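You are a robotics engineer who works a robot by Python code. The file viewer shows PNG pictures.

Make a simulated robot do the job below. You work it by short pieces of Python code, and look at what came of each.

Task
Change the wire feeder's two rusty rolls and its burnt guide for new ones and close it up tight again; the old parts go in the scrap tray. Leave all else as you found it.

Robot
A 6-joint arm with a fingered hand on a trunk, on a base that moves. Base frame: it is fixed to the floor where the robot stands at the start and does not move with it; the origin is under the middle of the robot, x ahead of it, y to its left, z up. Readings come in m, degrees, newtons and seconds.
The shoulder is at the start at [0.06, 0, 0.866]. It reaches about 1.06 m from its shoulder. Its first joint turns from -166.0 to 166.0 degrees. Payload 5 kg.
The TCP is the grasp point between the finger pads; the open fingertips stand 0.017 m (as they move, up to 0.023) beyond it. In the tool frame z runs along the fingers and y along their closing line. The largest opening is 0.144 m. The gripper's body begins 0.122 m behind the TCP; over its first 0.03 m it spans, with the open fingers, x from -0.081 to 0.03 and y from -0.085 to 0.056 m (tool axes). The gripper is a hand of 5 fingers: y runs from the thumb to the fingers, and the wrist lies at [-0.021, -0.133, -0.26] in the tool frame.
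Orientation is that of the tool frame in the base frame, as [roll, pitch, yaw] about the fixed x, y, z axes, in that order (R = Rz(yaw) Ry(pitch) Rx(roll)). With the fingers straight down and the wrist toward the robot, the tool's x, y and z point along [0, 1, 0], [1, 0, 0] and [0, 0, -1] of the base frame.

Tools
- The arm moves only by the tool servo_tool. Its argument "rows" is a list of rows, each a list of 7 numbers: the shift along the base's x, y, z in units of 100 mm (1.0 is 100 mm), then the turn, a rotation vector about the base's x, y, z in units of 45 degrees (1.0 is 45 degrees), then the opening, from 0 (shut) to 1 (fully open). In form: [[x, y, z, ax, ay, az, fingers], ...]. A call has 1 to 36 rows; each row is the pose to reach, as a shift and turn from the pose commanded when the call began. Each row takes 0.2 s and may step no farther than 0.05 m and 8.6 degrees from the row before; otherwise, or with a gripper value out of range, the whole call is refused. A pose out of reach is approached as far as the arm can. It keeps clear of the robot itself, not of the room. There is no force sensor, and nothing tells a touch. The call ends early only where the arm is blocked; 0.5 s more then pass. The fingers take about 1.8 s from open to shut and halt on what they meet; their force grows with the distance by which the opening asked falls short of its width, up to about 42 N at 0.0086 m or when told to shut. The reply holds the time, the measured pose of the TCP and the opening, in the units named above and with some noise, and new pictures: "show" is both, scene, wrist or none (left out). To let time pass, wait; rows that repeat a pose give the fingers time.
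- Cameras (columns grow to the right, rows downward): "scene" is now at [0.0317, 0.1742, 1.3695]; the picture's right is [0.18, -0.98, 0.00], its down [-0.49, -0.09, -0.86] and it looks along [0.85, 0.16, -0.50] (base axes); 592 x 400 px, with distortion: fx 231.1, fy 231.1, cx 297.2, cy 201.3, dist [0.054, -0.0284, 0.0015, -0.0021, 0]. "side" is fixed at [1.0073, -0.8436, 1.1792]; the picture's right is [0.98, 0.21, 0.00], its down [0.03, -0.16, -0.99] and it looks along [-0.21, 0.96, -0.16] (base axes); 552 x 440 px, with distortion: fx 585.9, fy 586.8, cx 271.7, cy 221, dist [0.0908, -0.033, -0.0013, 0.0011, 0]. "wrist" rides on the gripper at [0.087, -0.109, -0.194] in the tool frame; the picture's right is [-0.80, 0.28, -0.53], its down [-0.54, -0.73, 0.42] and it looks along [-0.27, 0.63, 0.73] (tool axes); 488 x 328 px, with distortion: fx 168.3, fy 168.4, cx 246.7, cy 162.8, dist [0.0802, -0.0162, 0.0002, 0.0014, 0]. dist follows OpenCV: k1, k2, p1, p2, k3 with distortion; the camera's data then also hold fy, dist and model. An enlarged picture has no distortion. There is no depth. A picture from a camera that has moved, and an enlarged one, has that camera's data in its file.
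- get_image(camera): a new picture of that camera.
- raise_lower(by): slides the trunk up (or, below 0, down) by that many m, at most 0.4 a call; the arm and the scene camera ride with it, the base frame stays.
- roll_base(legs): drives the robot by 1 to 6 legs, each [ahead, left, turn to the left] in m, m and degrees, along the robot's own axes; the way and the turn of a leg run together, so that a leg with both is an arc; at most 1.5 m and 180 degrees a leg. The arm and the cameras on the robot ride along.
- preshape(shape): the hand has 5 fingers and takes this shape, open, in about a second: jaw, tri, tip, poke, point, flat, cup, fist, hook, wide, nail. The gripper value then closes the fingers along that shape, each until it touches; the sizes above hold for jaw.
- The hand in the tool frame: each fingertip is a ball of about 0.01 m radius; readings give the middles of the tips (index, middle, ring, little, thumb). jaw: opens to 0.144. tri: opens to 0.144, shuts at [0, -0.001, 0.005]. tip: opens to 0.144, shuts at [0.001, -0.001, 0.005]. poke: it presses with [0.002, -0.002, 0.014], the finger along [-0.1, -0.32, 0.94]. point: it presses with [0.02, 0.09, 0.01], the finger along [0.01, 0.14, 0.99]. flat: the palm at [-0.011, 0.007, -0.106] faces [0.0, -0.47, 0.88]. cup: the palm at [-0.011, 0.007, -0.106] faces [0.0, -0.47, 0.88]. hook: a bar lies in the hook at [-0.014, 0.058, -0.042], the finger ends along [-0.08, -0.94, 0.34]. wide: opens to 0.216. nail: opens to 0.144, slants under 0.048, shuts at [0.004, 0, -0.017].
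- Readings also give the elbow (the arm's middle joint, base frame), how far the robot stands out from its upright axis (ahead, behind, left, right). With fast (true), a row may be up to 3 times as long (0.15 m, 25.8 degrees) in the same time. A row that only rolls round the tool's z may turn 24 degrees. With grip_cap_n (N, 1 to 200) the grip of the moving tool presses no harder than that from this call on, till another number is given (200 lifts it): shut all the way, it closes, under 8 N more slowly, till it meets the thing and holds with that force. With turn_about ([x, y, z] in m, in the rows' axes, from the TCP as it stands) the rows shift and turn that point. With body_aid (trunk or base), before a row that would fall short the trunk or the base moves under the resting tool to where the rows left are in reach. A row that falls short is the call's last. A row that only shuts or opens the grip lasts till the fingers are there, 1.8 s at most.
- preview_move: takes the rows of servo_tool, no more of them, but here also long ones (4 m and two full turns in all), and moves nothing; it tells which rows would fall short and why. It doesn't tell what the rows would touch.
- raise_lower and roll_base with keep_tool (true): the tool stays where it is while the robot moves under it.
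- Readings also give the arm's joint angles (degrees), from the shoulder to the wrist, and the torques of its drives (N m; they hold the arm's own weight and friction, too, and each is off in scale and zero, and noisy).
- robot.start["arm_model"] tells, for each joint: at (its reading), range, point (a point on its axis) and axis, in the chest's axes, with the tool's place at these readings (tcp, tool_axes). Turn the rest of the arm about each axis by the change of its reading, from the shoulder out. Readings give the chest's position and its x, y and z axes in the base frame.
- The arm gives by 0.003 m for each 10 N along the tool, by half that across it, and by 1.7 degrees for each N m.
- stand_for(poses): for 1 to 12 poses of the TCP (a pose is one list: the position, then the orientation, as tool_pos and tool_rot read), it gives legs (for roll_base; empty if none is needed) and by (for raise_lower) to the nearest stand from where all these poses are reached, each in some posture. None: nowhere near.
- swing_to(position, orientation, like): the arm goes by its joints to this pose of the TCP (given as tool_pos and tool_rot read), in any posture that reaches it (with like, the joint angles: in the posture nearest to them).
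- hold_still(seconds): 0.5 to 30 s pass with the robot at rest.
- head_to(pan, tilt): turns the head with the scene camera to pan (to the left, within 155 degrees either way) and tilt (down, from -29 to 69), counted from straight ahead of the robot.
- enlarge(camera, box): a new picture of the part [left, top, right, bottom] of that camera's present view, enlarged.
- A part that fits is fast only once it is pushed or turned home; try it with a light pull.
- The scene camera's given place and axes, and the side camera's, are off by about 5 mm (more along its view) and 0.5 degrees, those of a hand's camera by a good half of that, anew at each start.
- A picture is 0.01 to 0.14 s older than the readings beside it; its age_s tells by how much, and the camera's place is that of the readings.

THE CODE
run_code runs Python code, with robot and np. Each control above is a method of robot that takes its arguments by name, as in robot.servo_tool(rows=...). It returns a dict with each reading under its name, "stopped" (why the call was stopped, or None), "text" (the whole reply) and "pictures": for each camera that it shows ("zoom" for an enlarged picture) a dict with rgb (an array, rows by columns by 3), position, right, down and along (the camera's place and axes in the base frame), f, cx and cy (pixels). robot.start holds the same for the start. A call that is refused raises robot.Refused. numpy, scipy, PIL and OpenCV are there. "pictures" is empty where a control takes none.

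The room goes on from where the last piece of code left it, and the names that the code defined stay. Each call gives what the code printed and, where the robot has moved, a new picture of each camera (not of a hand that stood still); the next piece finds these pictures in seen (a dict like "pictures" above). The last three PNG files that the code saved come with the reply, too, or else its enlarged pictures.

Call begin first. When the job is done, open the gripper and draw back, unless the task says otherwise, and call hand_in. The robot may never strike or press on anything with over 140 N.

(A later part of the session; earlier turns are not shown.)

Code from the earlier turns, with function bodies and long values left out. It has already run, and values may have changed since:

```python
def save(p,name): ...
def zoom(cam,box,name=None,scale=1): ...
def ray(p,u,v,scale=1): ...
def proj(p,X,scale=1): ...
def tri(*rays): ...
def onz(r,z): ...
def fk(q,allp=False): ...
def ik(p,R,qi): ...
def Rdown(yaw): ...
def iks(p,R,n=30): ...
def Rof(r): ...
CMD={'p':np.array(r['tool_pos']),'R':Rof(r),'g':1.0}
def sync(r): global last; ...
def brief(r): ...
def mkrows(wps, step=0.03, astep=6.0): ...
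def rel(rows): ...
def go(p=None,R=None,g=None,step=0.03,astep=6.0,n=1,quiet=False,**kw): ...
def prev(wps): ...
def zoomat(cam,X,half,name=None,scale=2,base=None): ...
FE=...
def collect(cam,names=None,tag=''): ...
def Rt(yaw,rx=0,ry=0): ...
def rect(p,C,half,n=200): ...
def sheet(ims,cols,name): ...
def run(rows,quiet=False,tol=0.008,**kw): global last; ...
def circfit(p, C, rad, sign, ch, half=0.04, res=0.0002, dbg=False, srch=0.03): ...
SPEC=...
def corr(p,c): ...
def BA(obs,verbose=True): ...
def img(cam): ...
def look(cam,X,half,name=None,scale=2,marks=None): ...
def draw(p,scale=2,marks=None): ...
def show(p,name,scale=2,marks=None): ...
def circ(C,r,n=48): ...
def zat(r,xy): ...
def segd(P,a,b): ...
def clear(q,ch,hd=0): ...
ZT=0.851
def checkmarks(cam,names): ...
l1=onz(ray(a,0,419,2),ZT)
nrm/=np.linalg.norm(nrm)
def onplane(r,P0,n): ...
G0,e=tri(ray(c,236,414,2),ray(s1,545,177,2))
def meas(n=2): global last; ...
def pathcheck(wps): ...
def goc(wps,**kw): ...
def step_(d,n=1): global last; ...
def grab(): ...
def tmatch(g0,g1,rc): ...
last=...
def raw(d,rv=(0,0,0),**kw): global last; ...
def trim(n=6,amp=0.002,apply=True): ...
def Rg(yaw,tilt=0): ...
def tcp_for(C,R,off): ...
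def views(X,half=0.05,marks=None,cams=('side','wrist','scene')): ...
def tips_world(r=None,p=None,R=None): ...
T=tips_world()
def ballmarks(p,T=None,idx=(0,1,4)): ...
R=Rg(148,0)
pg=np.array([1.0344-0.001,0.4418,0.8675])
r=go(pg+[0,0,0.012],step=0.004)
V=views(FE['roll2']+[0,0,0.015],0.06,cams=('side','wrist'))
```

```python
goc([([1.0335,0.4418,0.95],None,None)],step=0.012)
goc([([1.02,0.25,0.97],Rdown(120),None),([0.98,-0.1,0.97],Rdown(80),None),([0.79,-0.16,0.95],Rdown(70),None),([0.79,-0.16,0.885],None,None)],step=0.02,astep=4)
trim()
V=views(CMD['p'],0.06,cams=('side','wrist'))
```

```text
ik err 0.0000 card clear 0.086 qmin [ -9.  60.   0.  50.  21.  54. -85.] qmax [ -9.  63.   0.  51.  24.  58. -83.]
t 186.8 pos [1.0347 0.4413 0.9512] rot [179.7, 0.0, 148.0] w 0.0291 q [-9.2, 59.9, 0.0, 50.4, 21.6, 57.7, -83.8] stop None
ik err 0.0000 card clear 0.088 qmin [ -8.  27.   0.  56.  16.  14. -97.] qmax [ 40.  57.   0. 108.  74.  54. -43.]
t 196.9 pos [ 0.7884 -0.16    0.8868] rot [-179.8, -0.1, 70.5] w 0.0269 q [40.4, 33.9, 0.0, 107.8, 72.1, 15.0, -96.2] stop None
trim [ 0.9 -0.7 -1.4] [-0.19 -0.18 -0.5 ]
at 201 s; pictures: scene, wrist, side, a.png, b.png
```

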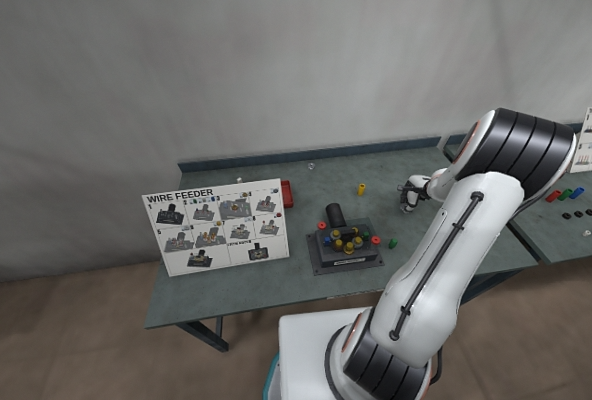

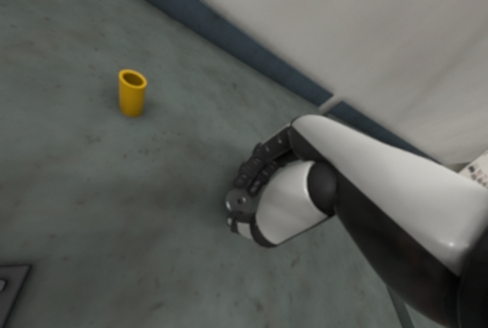

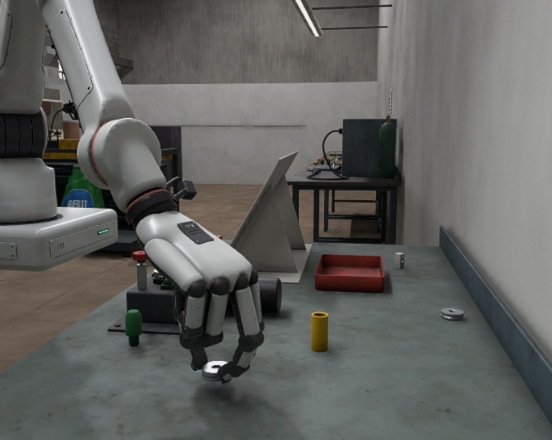

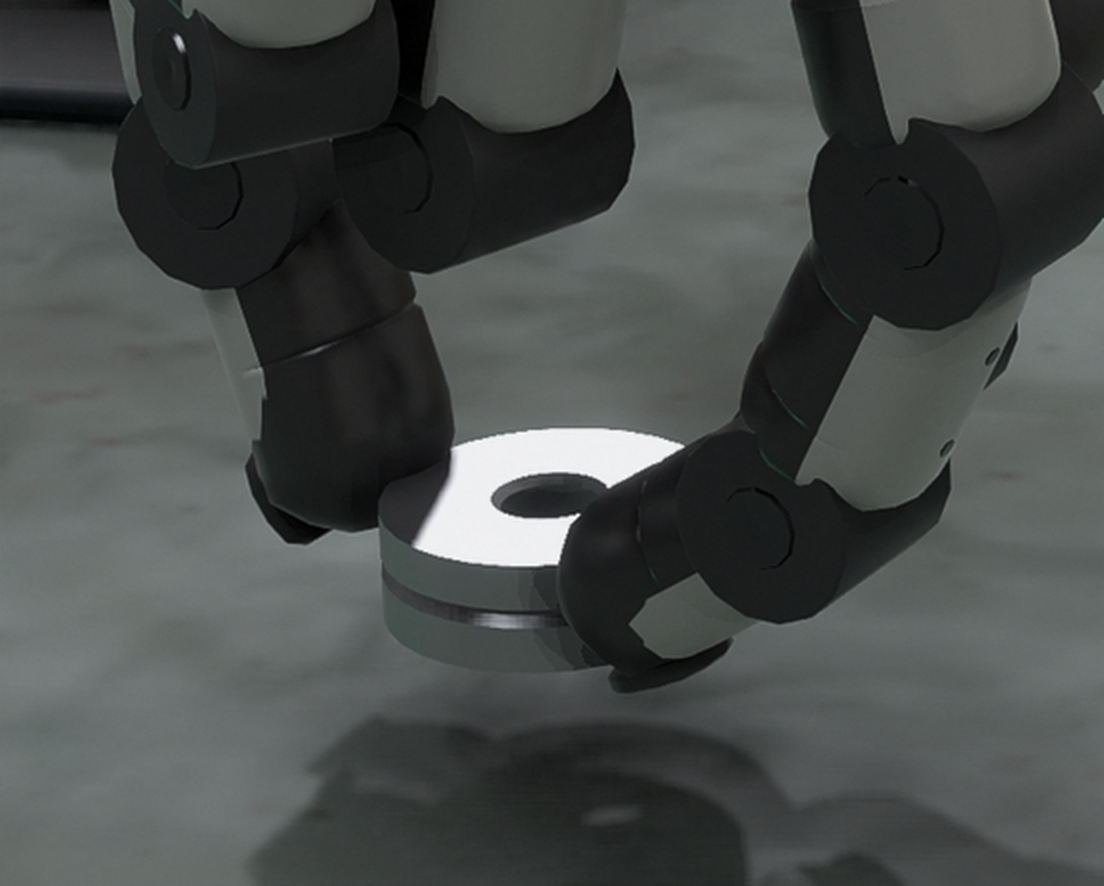

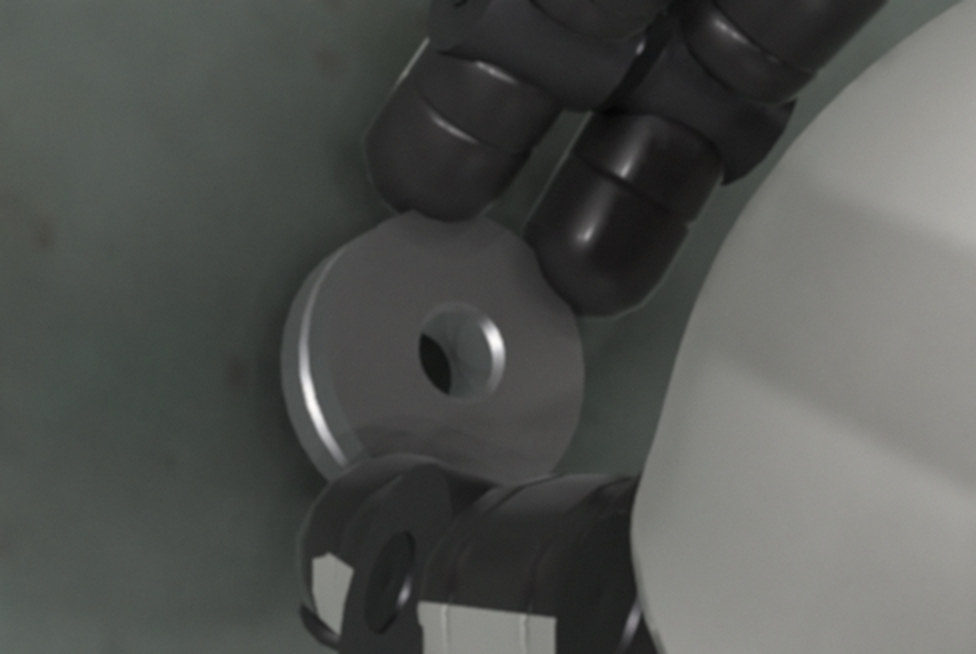

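```python
print(last['fingertips'])
go([0.79,-0.16,0.8685],step=0.004)
r=go(g=0.35); go(n=2); print(last['fingertips'])
go([0.79,-0.16,0.97],step=0.015)
p=look('side',[0.79,-0.16,0.863],0.05,'a.png'); FE['rollB']=circfit(p,np.array([0.79,-0.16,0.8633]),0.0065,1,[.3,.3,.4])[0];print(FE['rollB'])
goc([([0.98,-0.1,1.0],Rdown(80),None),([1.03,0.3,1.0],Rdown(130),None),([1.018,0.549,0.97],Rdown(138),None)])
robot.preshape(shape='tip');CMD['g']=1.0
go(g=0.2)
go([1.018,0.549,0.925],step=0.015); trim()
V=views(G0,0.06,cams=('side','wrist'),marks=[G0])
```

```text
[[0.0132, 0.0219, 0.0054], [-0.0114, 0.0224, 0.005], [-0.0353, -0.0066, -0.0928], [-0.0525, -0.0082, -0.0996], [0.001, -0.0282, 0.0042]]
t 202.0 pos [ 0.7909 -0.1586  0.8683] rot [179.6, 0.2, 69.9] w 0.0266 q [40.1, 36.1, 0.0, 107.8, 85.0, 13.8, -108.2] stop None
t 203.7 pos [ 0.7908 -0.1583  0.8682] rot [179.6, 0.2, 69.9] w 0.0488 q [40.0, 36.1, 0.0, 107.9, 85.5, 13.8, -108.6] stop None
t 204.2 pos [ 0.7908 -0.1583  0.8683] rot [179.6, 0.2, 69.9] w 0.0488 q [40.0, 36.1, 0.0, 107.9, 85.5, 13.8, -108.6] stop None
[[0.0132, 0.0356, 0.0062], [-0.0116, 0.0356, 0.0055], [-0.0346, -0.0102, -0.0776], [-0.0525, -0.0109, -0.0873], [0.0007, -0.0356, 0.0037]]
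t 206.0 pos [ 0.7904 -0.1596  0.9683] rot [179.5, 0.0, 69.9] w 0.0488 q [40.1, 25.0, 0.0, 107.8, 42.2, 19.1, -66.8] stop None
[ 0.7911 -0.16    0.8633]
ik err 0.0000 card clear 0.095 qmin [-19.  27.   0.  51.  12.  21. -74.] qmax [ 38.  58.   0. 104.  35.  49. -41.]
t 212.5 pos [1.0212 0.5497 0.9703] rot [179.8, -0.1, 137.7] w 0.0488 q [-19.2, 57.7, 0.0, 51.6, 14.7, 46.7, -56.7] stop None
t 216.5 pos [1.0216 0.5487 0.97  ] rot [179.5, -0.1, 137.8] w 0.03 q [-19.0, 57.5, 0.0, 52.1, 15.4, 46.2, -57.3] stop None
t 217.4 pos [1.0173 0.5491 0.9235] rot [179.6, -0.1, 137.8] w 0.03 q [-19.1, 60.3, 0.0, 53.6, 19.3, 41.8, -59.3] stop None
trim [-1.5 -0.5  0.5] [-0.44  0.26  0.2 ]
at 221 s; pictures: scene, wrist, side, a.png, b.png
```

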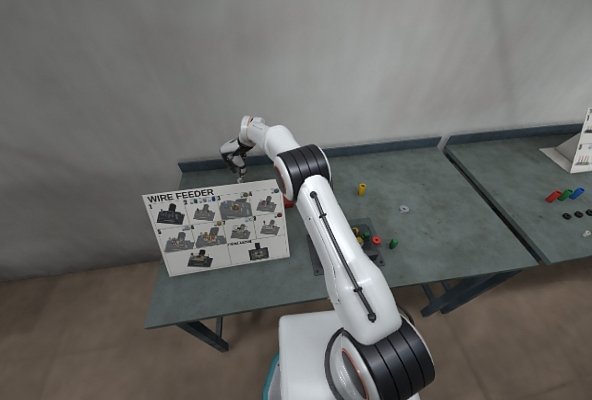

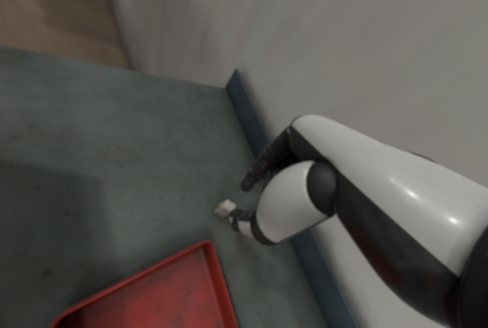

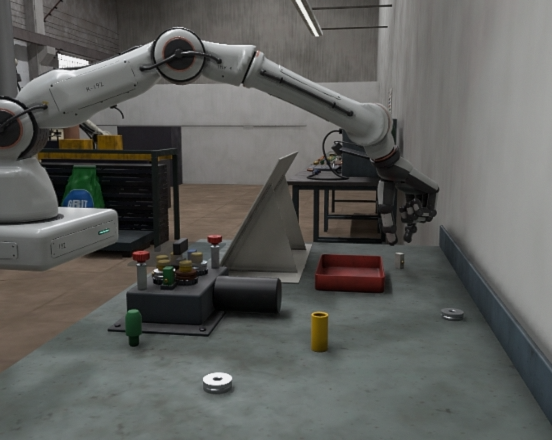

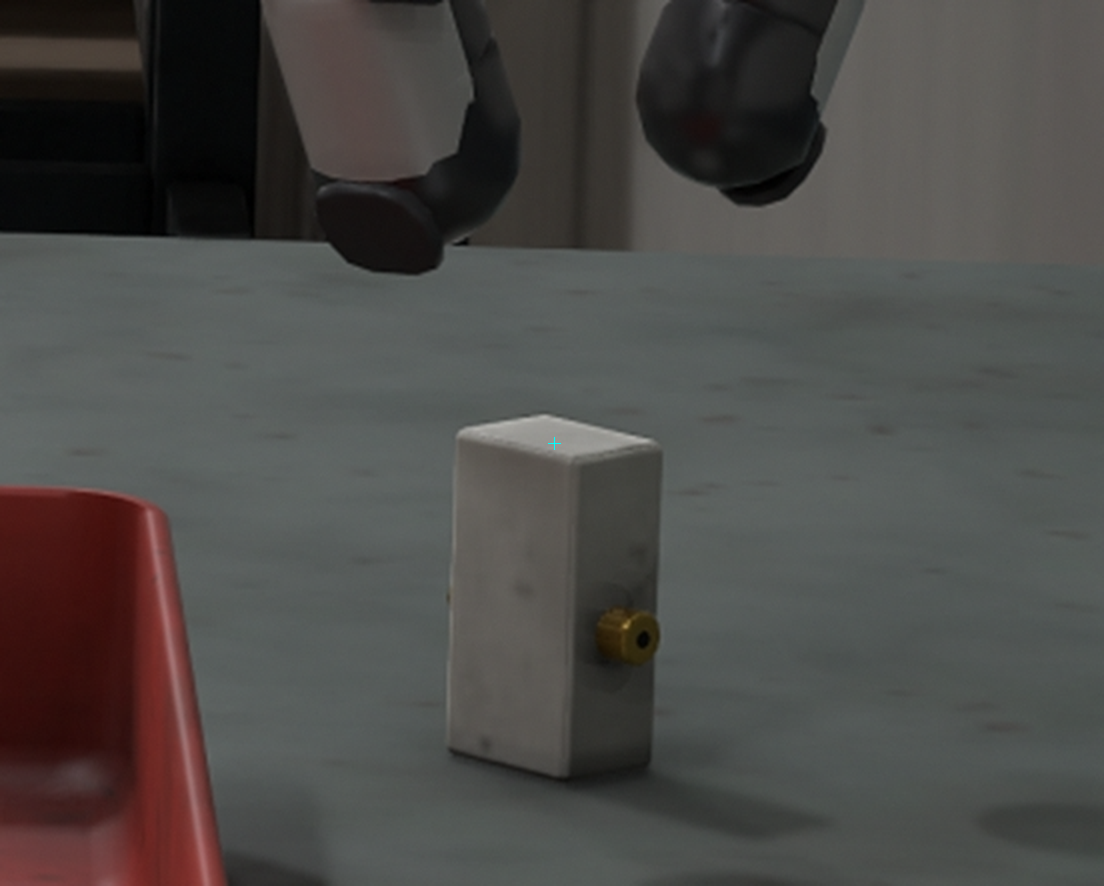

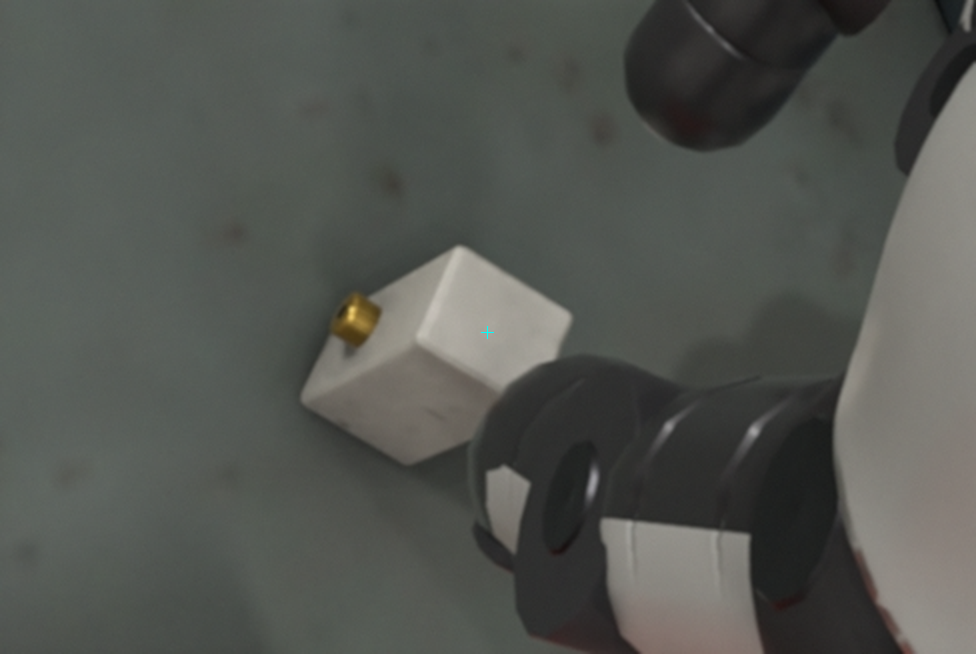

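```python
print(tri(ray(V['side'],728,97,2),ray(V['wrist'],700,75,2)),tips_world()[[0,4]])
print(tri(ray(V['side'],560,438,2),ray(V['wrist'],494,329,2)))
go([1.0165,0.5495,0.885],step=0.008)
r=go(g=0.0,grip_cap_n=6); r=go(n=3); print(r['fingertips'])
r=go([1.0165,0.5495,0.90],step=0.005)
V=views(G0,0.06,cams=('side','wrist'))
```

```text
(array([1.0345, 0.5673, 0.9216]), [0.0001, 0.0001]) [[1.0328 0.5678 0.9203]
 [1.0005 0.5298 0.9204]]
(array([1.018 , 0.549 , 0.8872]), [0.0001, 0.0001])
t 222.6 pos [1.0171 0.5489 0.8846] rot [179.9, 0.2, 137.7] w 0.03 q [-19.3, 63.3, 0.0, 53.7, 21.3, 38.7, -60.5] stop None
t 224.1 pos [1.0171 0.549  0.8851] rot [179.9, 0.2, 137.7] w 0.0068 q [-19.3, 63.2, 0.0, 53.8, 21.4, 38.6, -60.5] stop None
t 224.9 pos [1.0171 0.5489 0.885 ] rot [179.9, 0.2, 137.7] w 0.0082 q [-19.3, 63.2, 0.0, 53.8, 21.4, 38.6, -60.5] stop None
[[0.0017, 0.0138, 0.0059], [-0.0123, -0.0045, -0.0821], [-0.0358, -0.0073, -0.0928], [-0.052, -0.0079, -0.0999], [0.0001, -0.0156, 0.0057]]
t 225.8 pos [1.017  0.5501 0.8999] rot [179.9, 0.3, 137.7] w 0.0082 q [-19.4, 62.1, 0.0, 53.8, 20.2, 39.7, -59.6] stop None
at 226 s; pictures: scene, wrist, side, a.png, b.png
```

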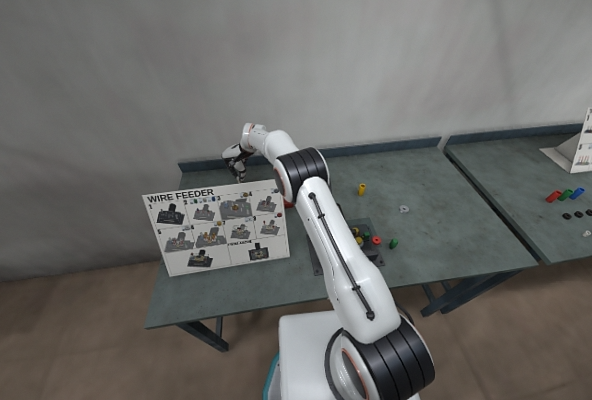

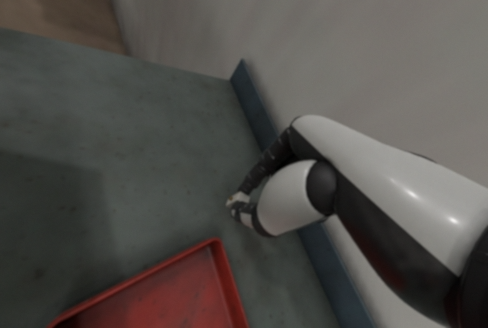

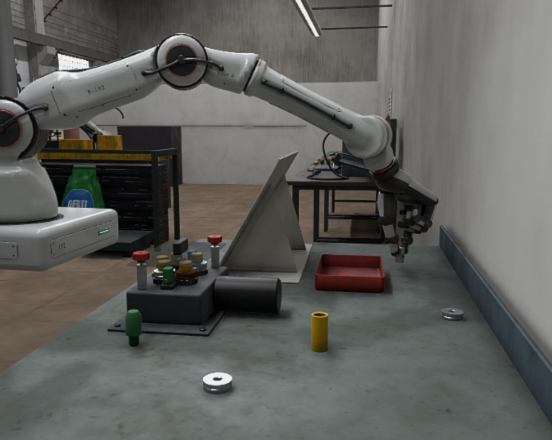

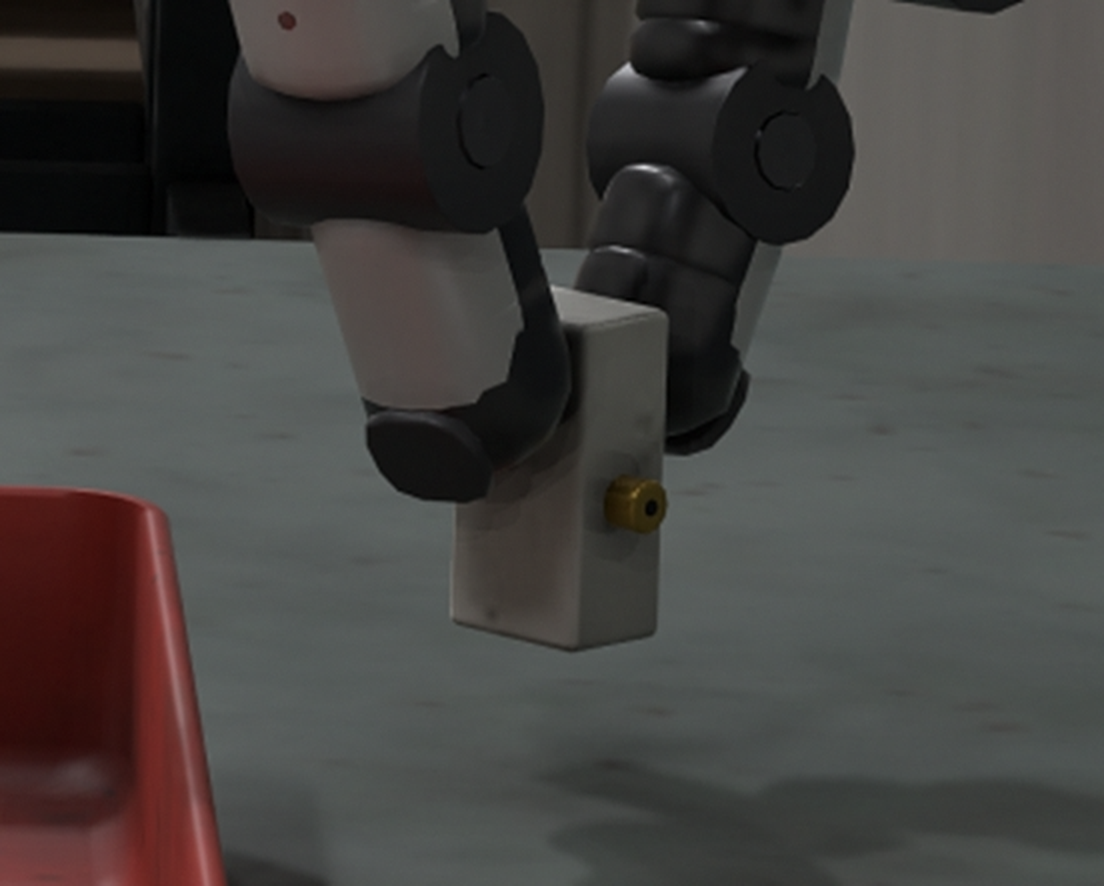

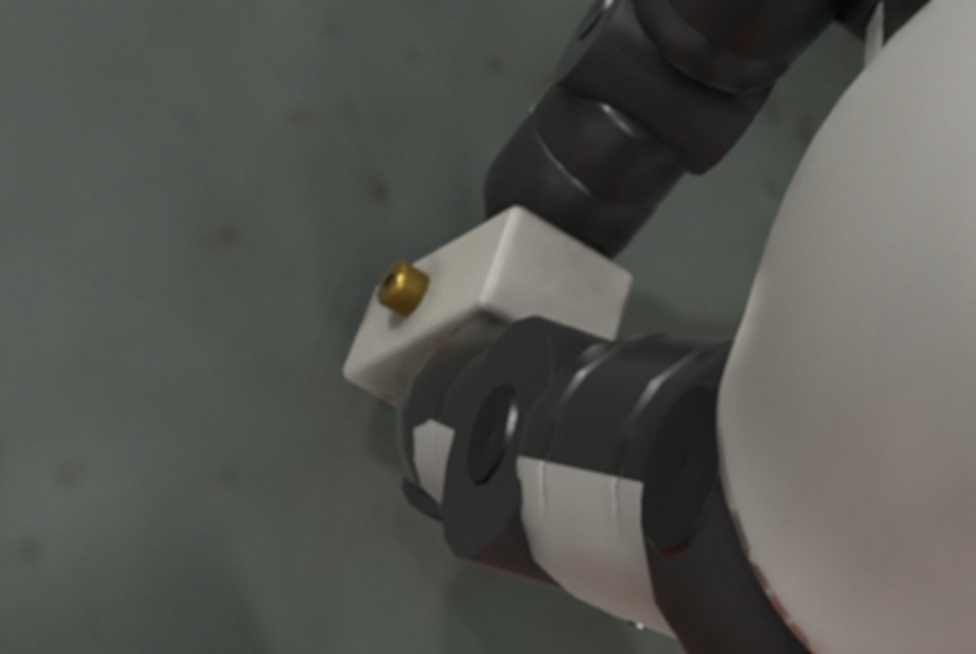

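```python
goc([([1.0165,0.5495,0.98],None,None)],step=0.015)
goc([([1.03,0.28,1.0],Rdown(125),None),([0.98,0.0,1.0],Rdown(100),None),([0.79,-0.06,0.99],Rdown(93),None),([0.79,-0.06,0.90],None,None)],step=0.02,astep=4)
trim()
V=views(CMD['p']-[0,0,0.02],0.06,cams=('side','wrist'),marks=[np.array([[0.79,-0.06,ZT],[0.79,-0.06,ZT+0.015]])])
```

```text
ik err 0.0000 card clear 0.080 qmin [-19.  57.   0.  52.  14.  42. -59.] qmax [-19.  60.   0.  53.  18.  47. -56.]
t 227.5 pos [1.0162 0.5479 0.9822] rot [179.9, 0.2, 137.7] w 0.0082 q [-19.3, 56.2, 0.0, 52.8, 13.9, 46.9, -56.3] stop None
ik err 0.0000 card clear 0.097 qmin [ -17.   19.    0.   56.   15.   27. -112.] qmax [ 36.  54.   0. 114.  67.  46. -58.]
t 237.9 pos [ 0.7904 -0.0593  0.8994] rot [180.0, 0.1, 93.1] w 0.0075 q [36.0, 29.3, 0.0, 113.6, 67.2, 27.0, -112.6] stop None
trim [-0.  -0.5 -0. ] [ 0.06  0.1  -0.13]
at 242 s; pictures: scene, wrist, side, a.png, b.png
```

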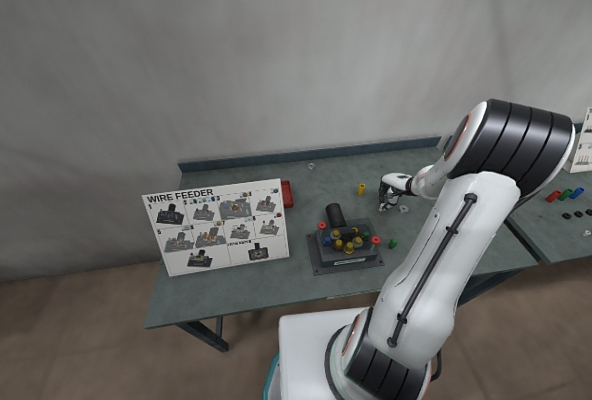

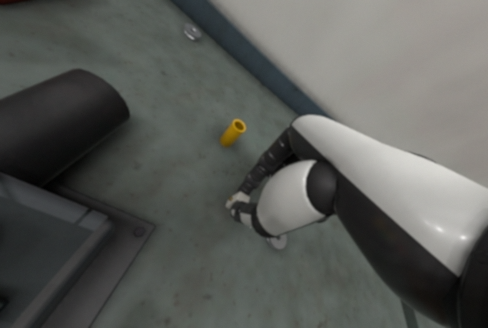

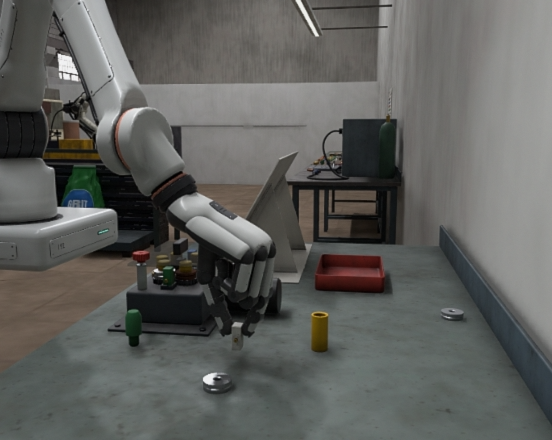

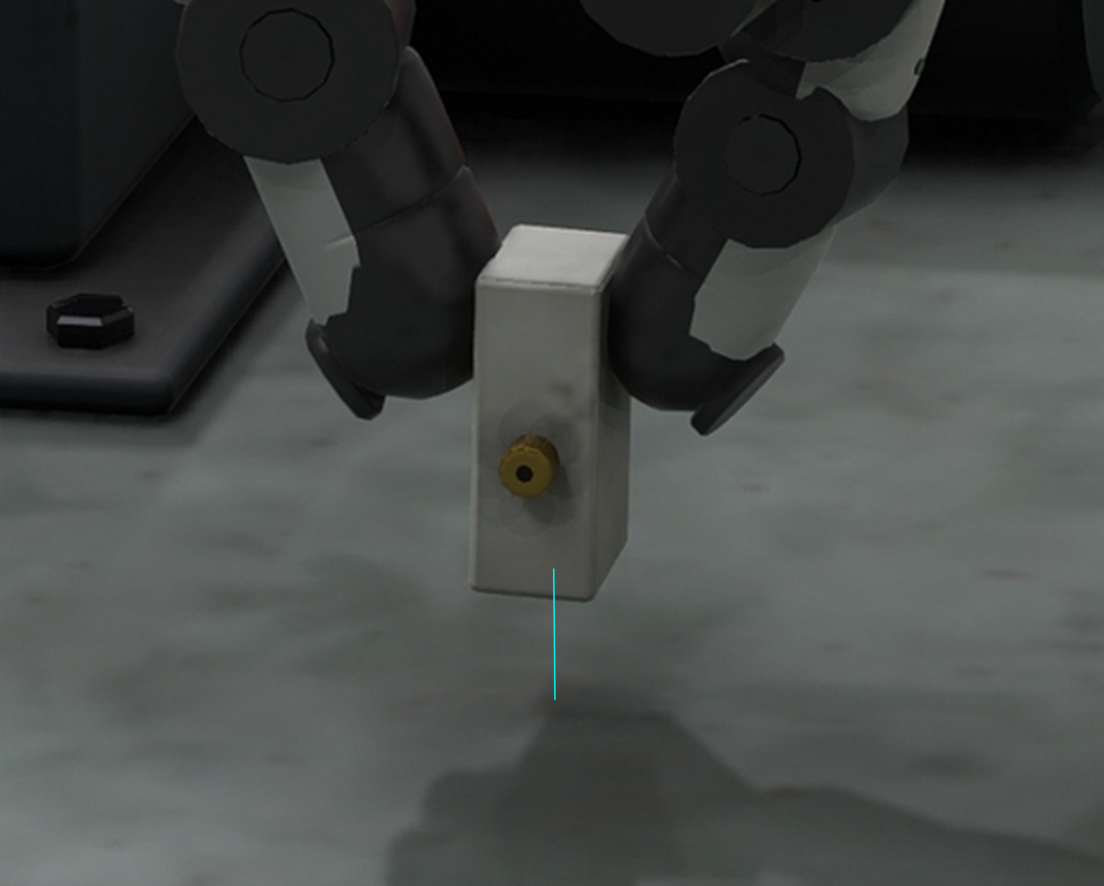

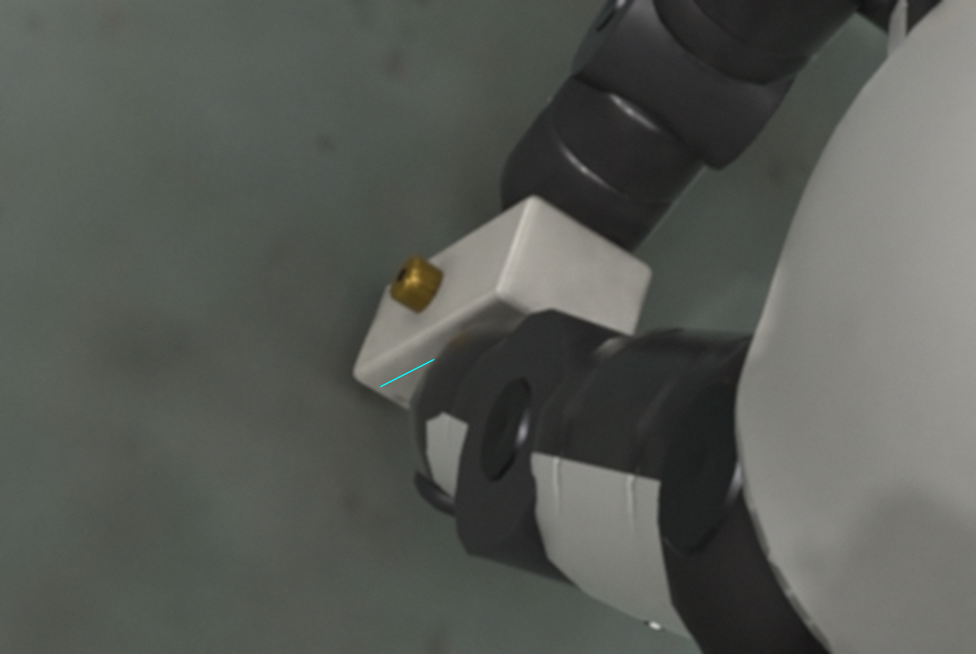

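```python
go([0.79,-0.06,0.8848],step=0.003)
go(g=0.2,n=4); go(n=2)
go([0.79,-0.06,1.0],step=0.015)
goc([([0.95,0.05,1.03],Rdown(60),None)])
r=robot.roll_base(legs=[[0.045,0.03,0]]); sync(r); print(r['robot x, y, heading'],r['stopped'])
robot.preshape(shape='tri');CMD['g']=1.0; go(g=0.31)
R=Rdown(25)
pg=tcp_for([1.1066,0.1970,0.8675],R,[0,0.0005,0])-[0.001,0,0]
goc([(pg+[-0.04,0,0.13],R,None),(pg+[-0.005,0,0.08],R,None)])
trim()
V=views(FE['roll1']+[0,0,0.1],0.2,cams=('side',))
w=look('wrist',FE['roll1'],0.06,'b.png'); print(circfit(w,FE['roll1'],*SPEC['roll1'])[:3])
```

```text
t 243.1 pos [ 0.7898 -0.0606  0.8853] rot [180.0, -0.1, 92.7] w 0.008 q [36.1, 31.1, 0.0, 113.4, 71.2, 26.3, -116.2] stop None
t 245.1 pos [ 0.7897 -0.0607  0.8853] rot [180.0, 0.0, 92.7] w 0.0284 q [36.1, 31.1, 0.0, 113.5, 71.3, 26.3, -116.3] stop None
t 245.6 pos [ 0.7897 -0.0607  0.8853] rot [180.0, 0.0, 92.7] w 0.0279 q [36.1, 31.0, 0.0, 113.5, 71.3, 26.3, -116.3] stop None
t 247.7 pos [ 0.7891 -0.0606  1.0009] rot [180.0, 0.0, 92.7] w 0.0279 q [36.0, 18.5, 0.0, 112.0, 42.7, 33.5, -88.7] stop None
ik err 0.0000 card clear 0.202 qmin [ 10.  18.   0.  94. -36.  19. -77.] qmax [ 32.  27.   0. 112.  40.  30.  34.]
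t 250.2 pos [0.9492 0.049  1.032 ] rot [179.9, -0.1, 59.9] w 0.0279 q [10.3, 27.1, 0.0, 94.1, -35.0, 30.0, 33.5] stop None
[0.2484, 0.2296, 0.1] None
t 254.6 pos [0.9953 0.0793 1.031 ] rot [-179.7, 0.2, 59.9] w 0.0425 q [10.1, 27.3, 0.0, 93.8, -35.6, 30.7, 33.6] stop None
ik err 0.0000 card clear 0.134 qmin [ -7.  29.   0.  53. -61.  36.  46.] qmax [  7.  59.   0.  91. -44.  73.  70.]
t 257.2 pos [1.0994 0.1981 0.9471] rot [179.9, 0.2, 24.7] w 0.0442 q [-6.6, 58.8, 0.0, 52.9, -60.9, 73.0, 69.1] stop None
trim [-0.4 -0.7 -0.6] [ 0.2  -0.04  0.22]
(array([1.1053, 0.197 , 0.8634]), np.float64(0.01863906120075048), np.float64(2.953132119300704))
at 261 s; pictures: scene, wrist, side, a.png, b.png
```

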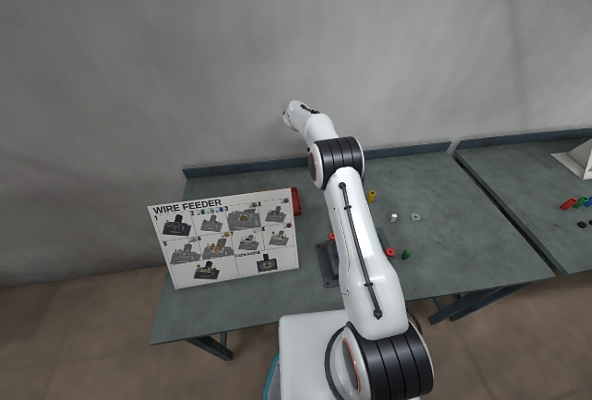

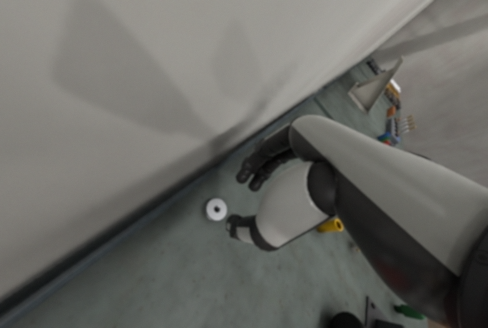

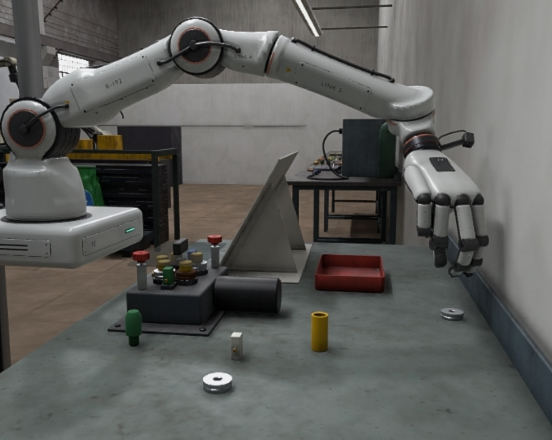

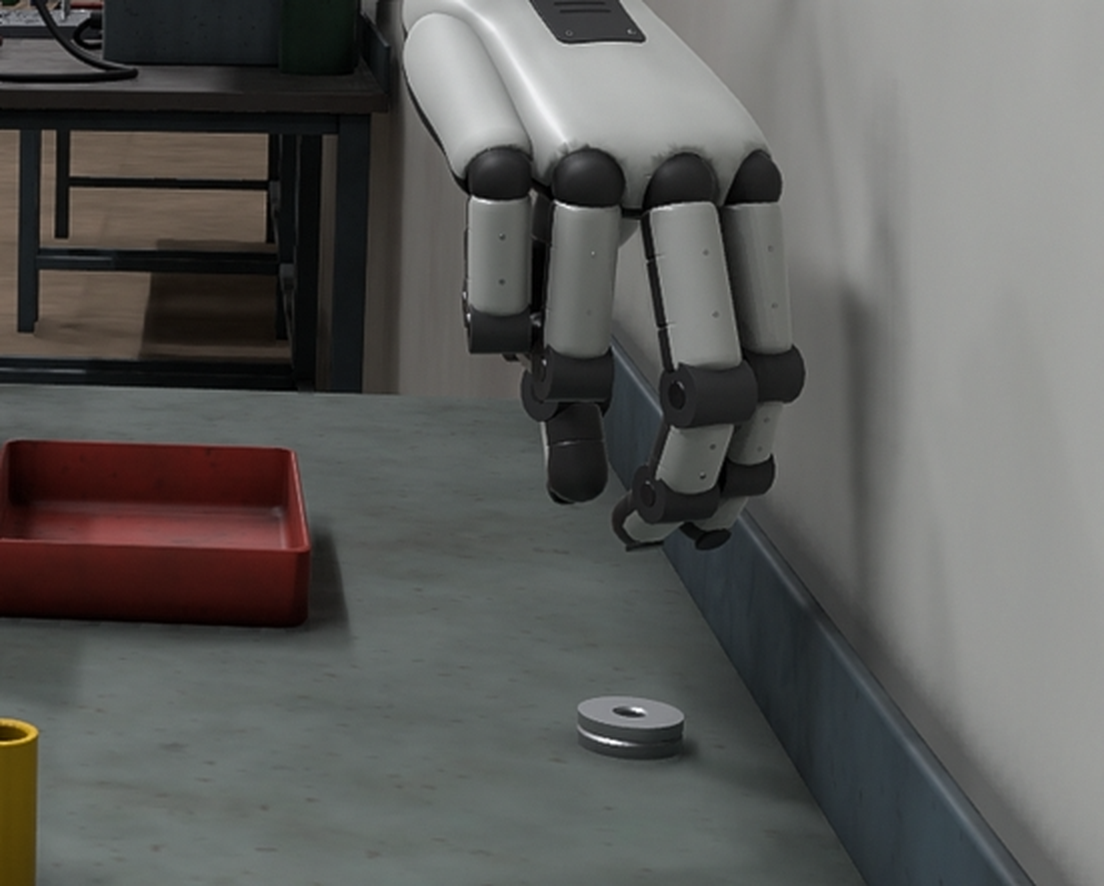

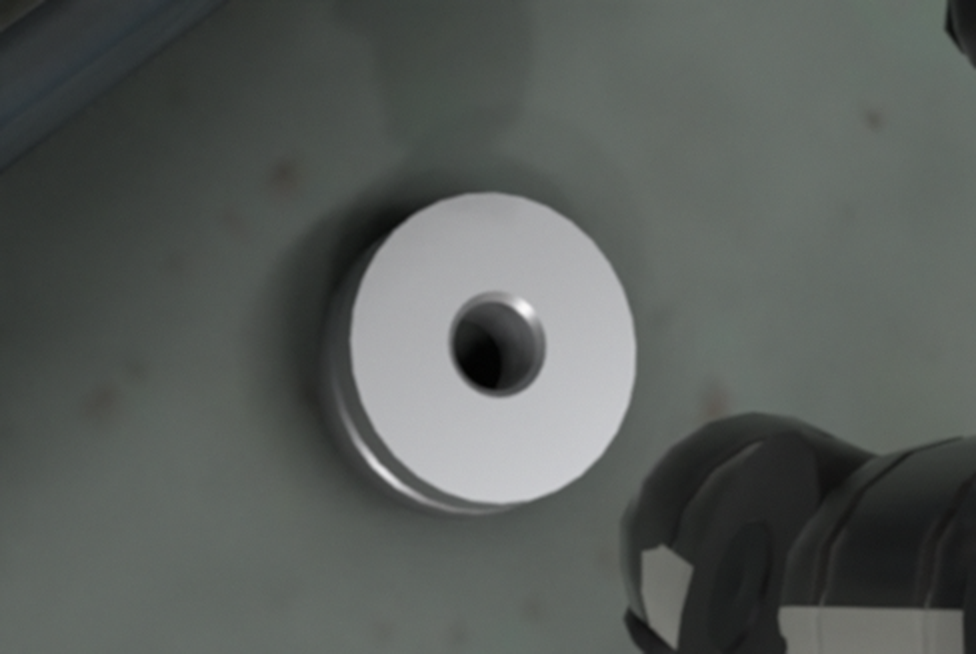

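```python
K=onplane(ray(V['side'],804,372,2),np.array([0,0.15,0]),np.array([0,1,0]));print(K,'clear now',(l1-K)@nrm)
pg=np.array([1.1050,0.1975,0.8672])
cl=(l1-K-(pg-CMD['p']))@nrm;print('clear at grip',cl)
if cl>0.002:
    go(pg+[0,0,0.06],step=0.01); go(pg,step=0.006)
    V=views(FE['roll1']+[0,0,0.02],0.08,cams=('side','wrist'))
```

```text
[1.1534 0.15   1.    ] clear now 0.011774639279587246
clear at grip 0.00716743739852339
t 262.4 pos [1.1054 0.1972 0.9276] rot [-179.8, 0.0, 25.4] w 0.0442 q [-6.3, 61.0, 0.0, 51.7, -60.1, 71.2, 69.7] stop None
t 264.9 pos [1.1048 0.1962 0.8679] rot [-179.8, -0.1, 25.4] w 0.0442 q [-6.2, 66.0, 0.0, 51.2, -60.6, 67.1, 74.5] stop None
at 265 s; pictures: scene, wrist, side, a.png, b.png
```

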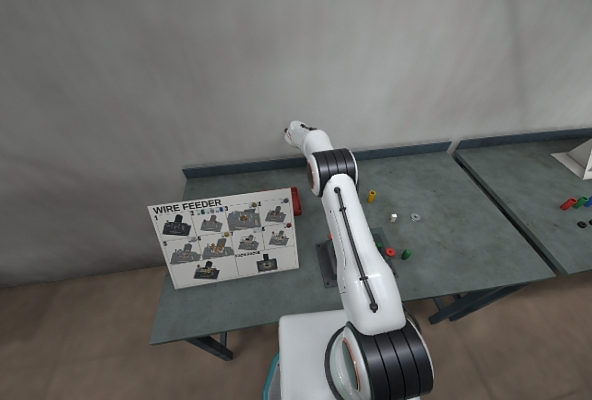

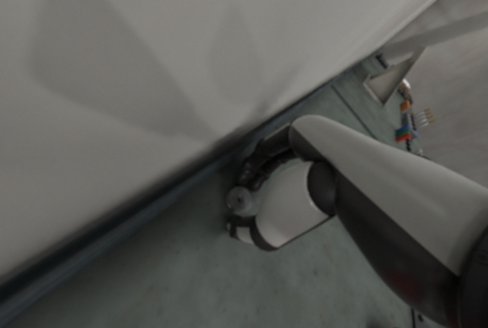

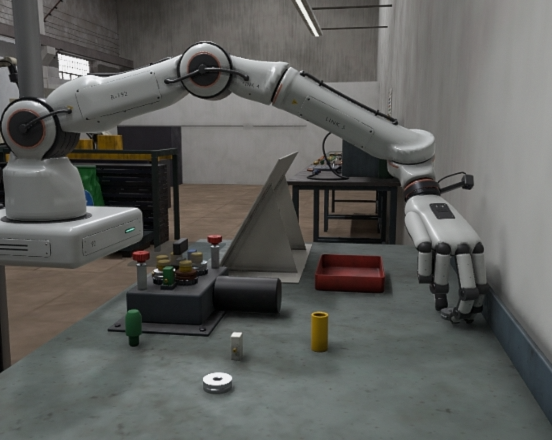

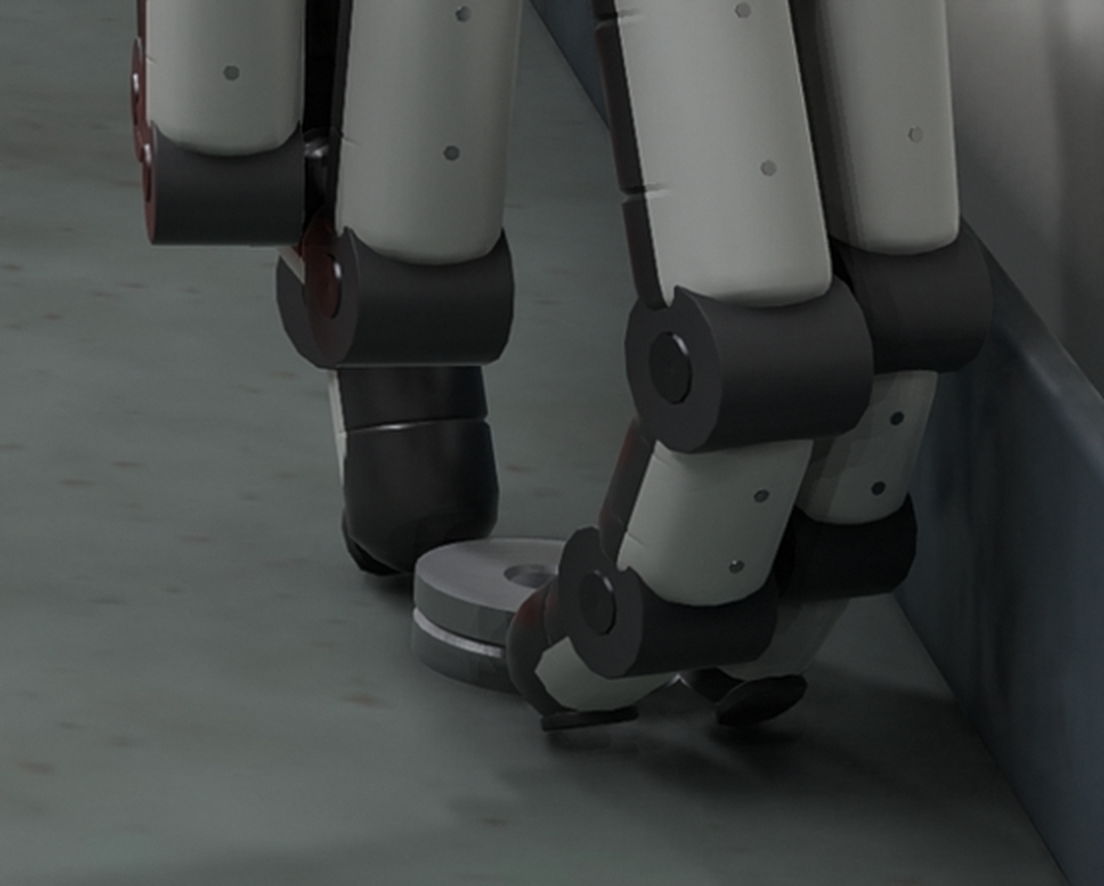

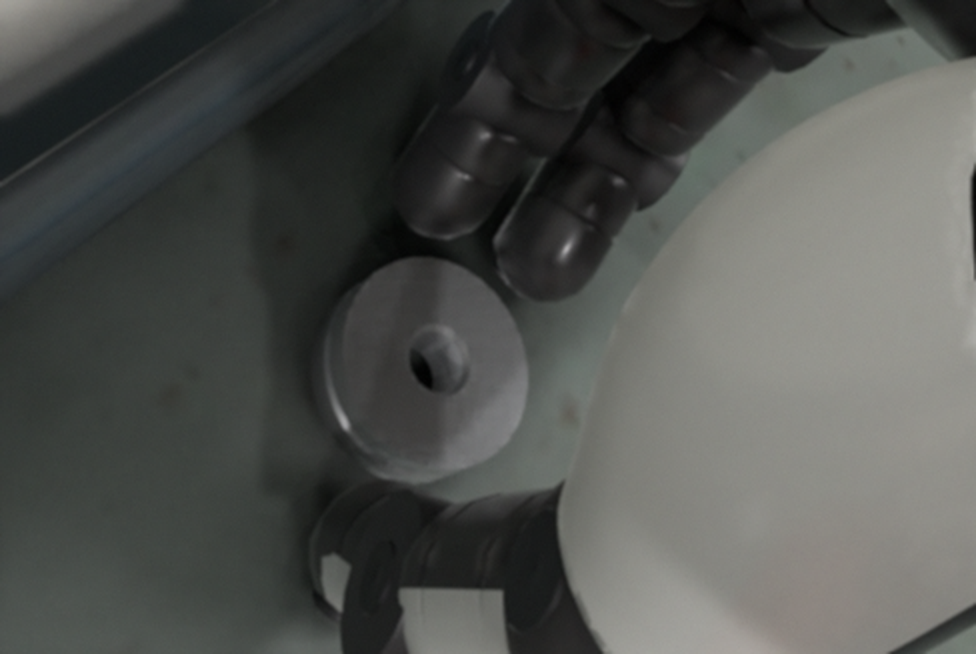

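```python
go(pg-[0,0,0.0006])
r=go(g=0.0,grip_cap_n=6); r=go(n=3); print(r['fingertips'])
r=go(pg+[-0.003,0,0.015],step=0.004); print(r['fingertips'])
V=views(FE['roll1']+[0,0,0.02],0.06,cams=('side','wrist'))
```

```text
t 265.3 pos [1.1049 0.1966 0.8676] rot [-179.7, -0.1, 25.5] w 0.0442 q [-6.3, 66.1, 0.0, 51.1, -60.5, 67.1, 74.5] stop None
t 266.8 pos [1.1053 0.1986 0.868 ] rot [-179.6, -0.1, 25.4] w 0.0313 q [-6.2, 66.1, 0.0, 51.1, -60.3, 67.1, 74.3] stop None
t 267.6 pos [1.1053 0.1985 0.8679] rot [-179.6, -0.1, 25.4] w 0.0313 q [-6.2, 66.1, 0.0, 51.1, -60.3, 67.1, 74.3] stop None
[[0.0118, 0.0253, 0.0055], [-0.0121, 0.0244, 0.0044], [-0.0367, -0.008, -0.0931], [-0.0529, -0.0078, -0.0997], [-0.0002, -0.026, 0.0037]]
t 268.7 pos [1.1008 0.1977 0.8831] rot [-179.8, -0.1, 25.3] w 0.0315 q [-6.3, 63.6, 0.0, 53.4, -60.6, 67.3, 74.4] stop None
[[0.0124, 0.0261, 0.005], [-0.0119, 0.025, 0.0057], [-0.035, -0.0067, -0.091], [-0.0529, -0.0078, -0.0997], [-0.0002, -0.026, 0.0037]]
at 269 s; pictures: scene, wrist, side, a.png, b.png
```

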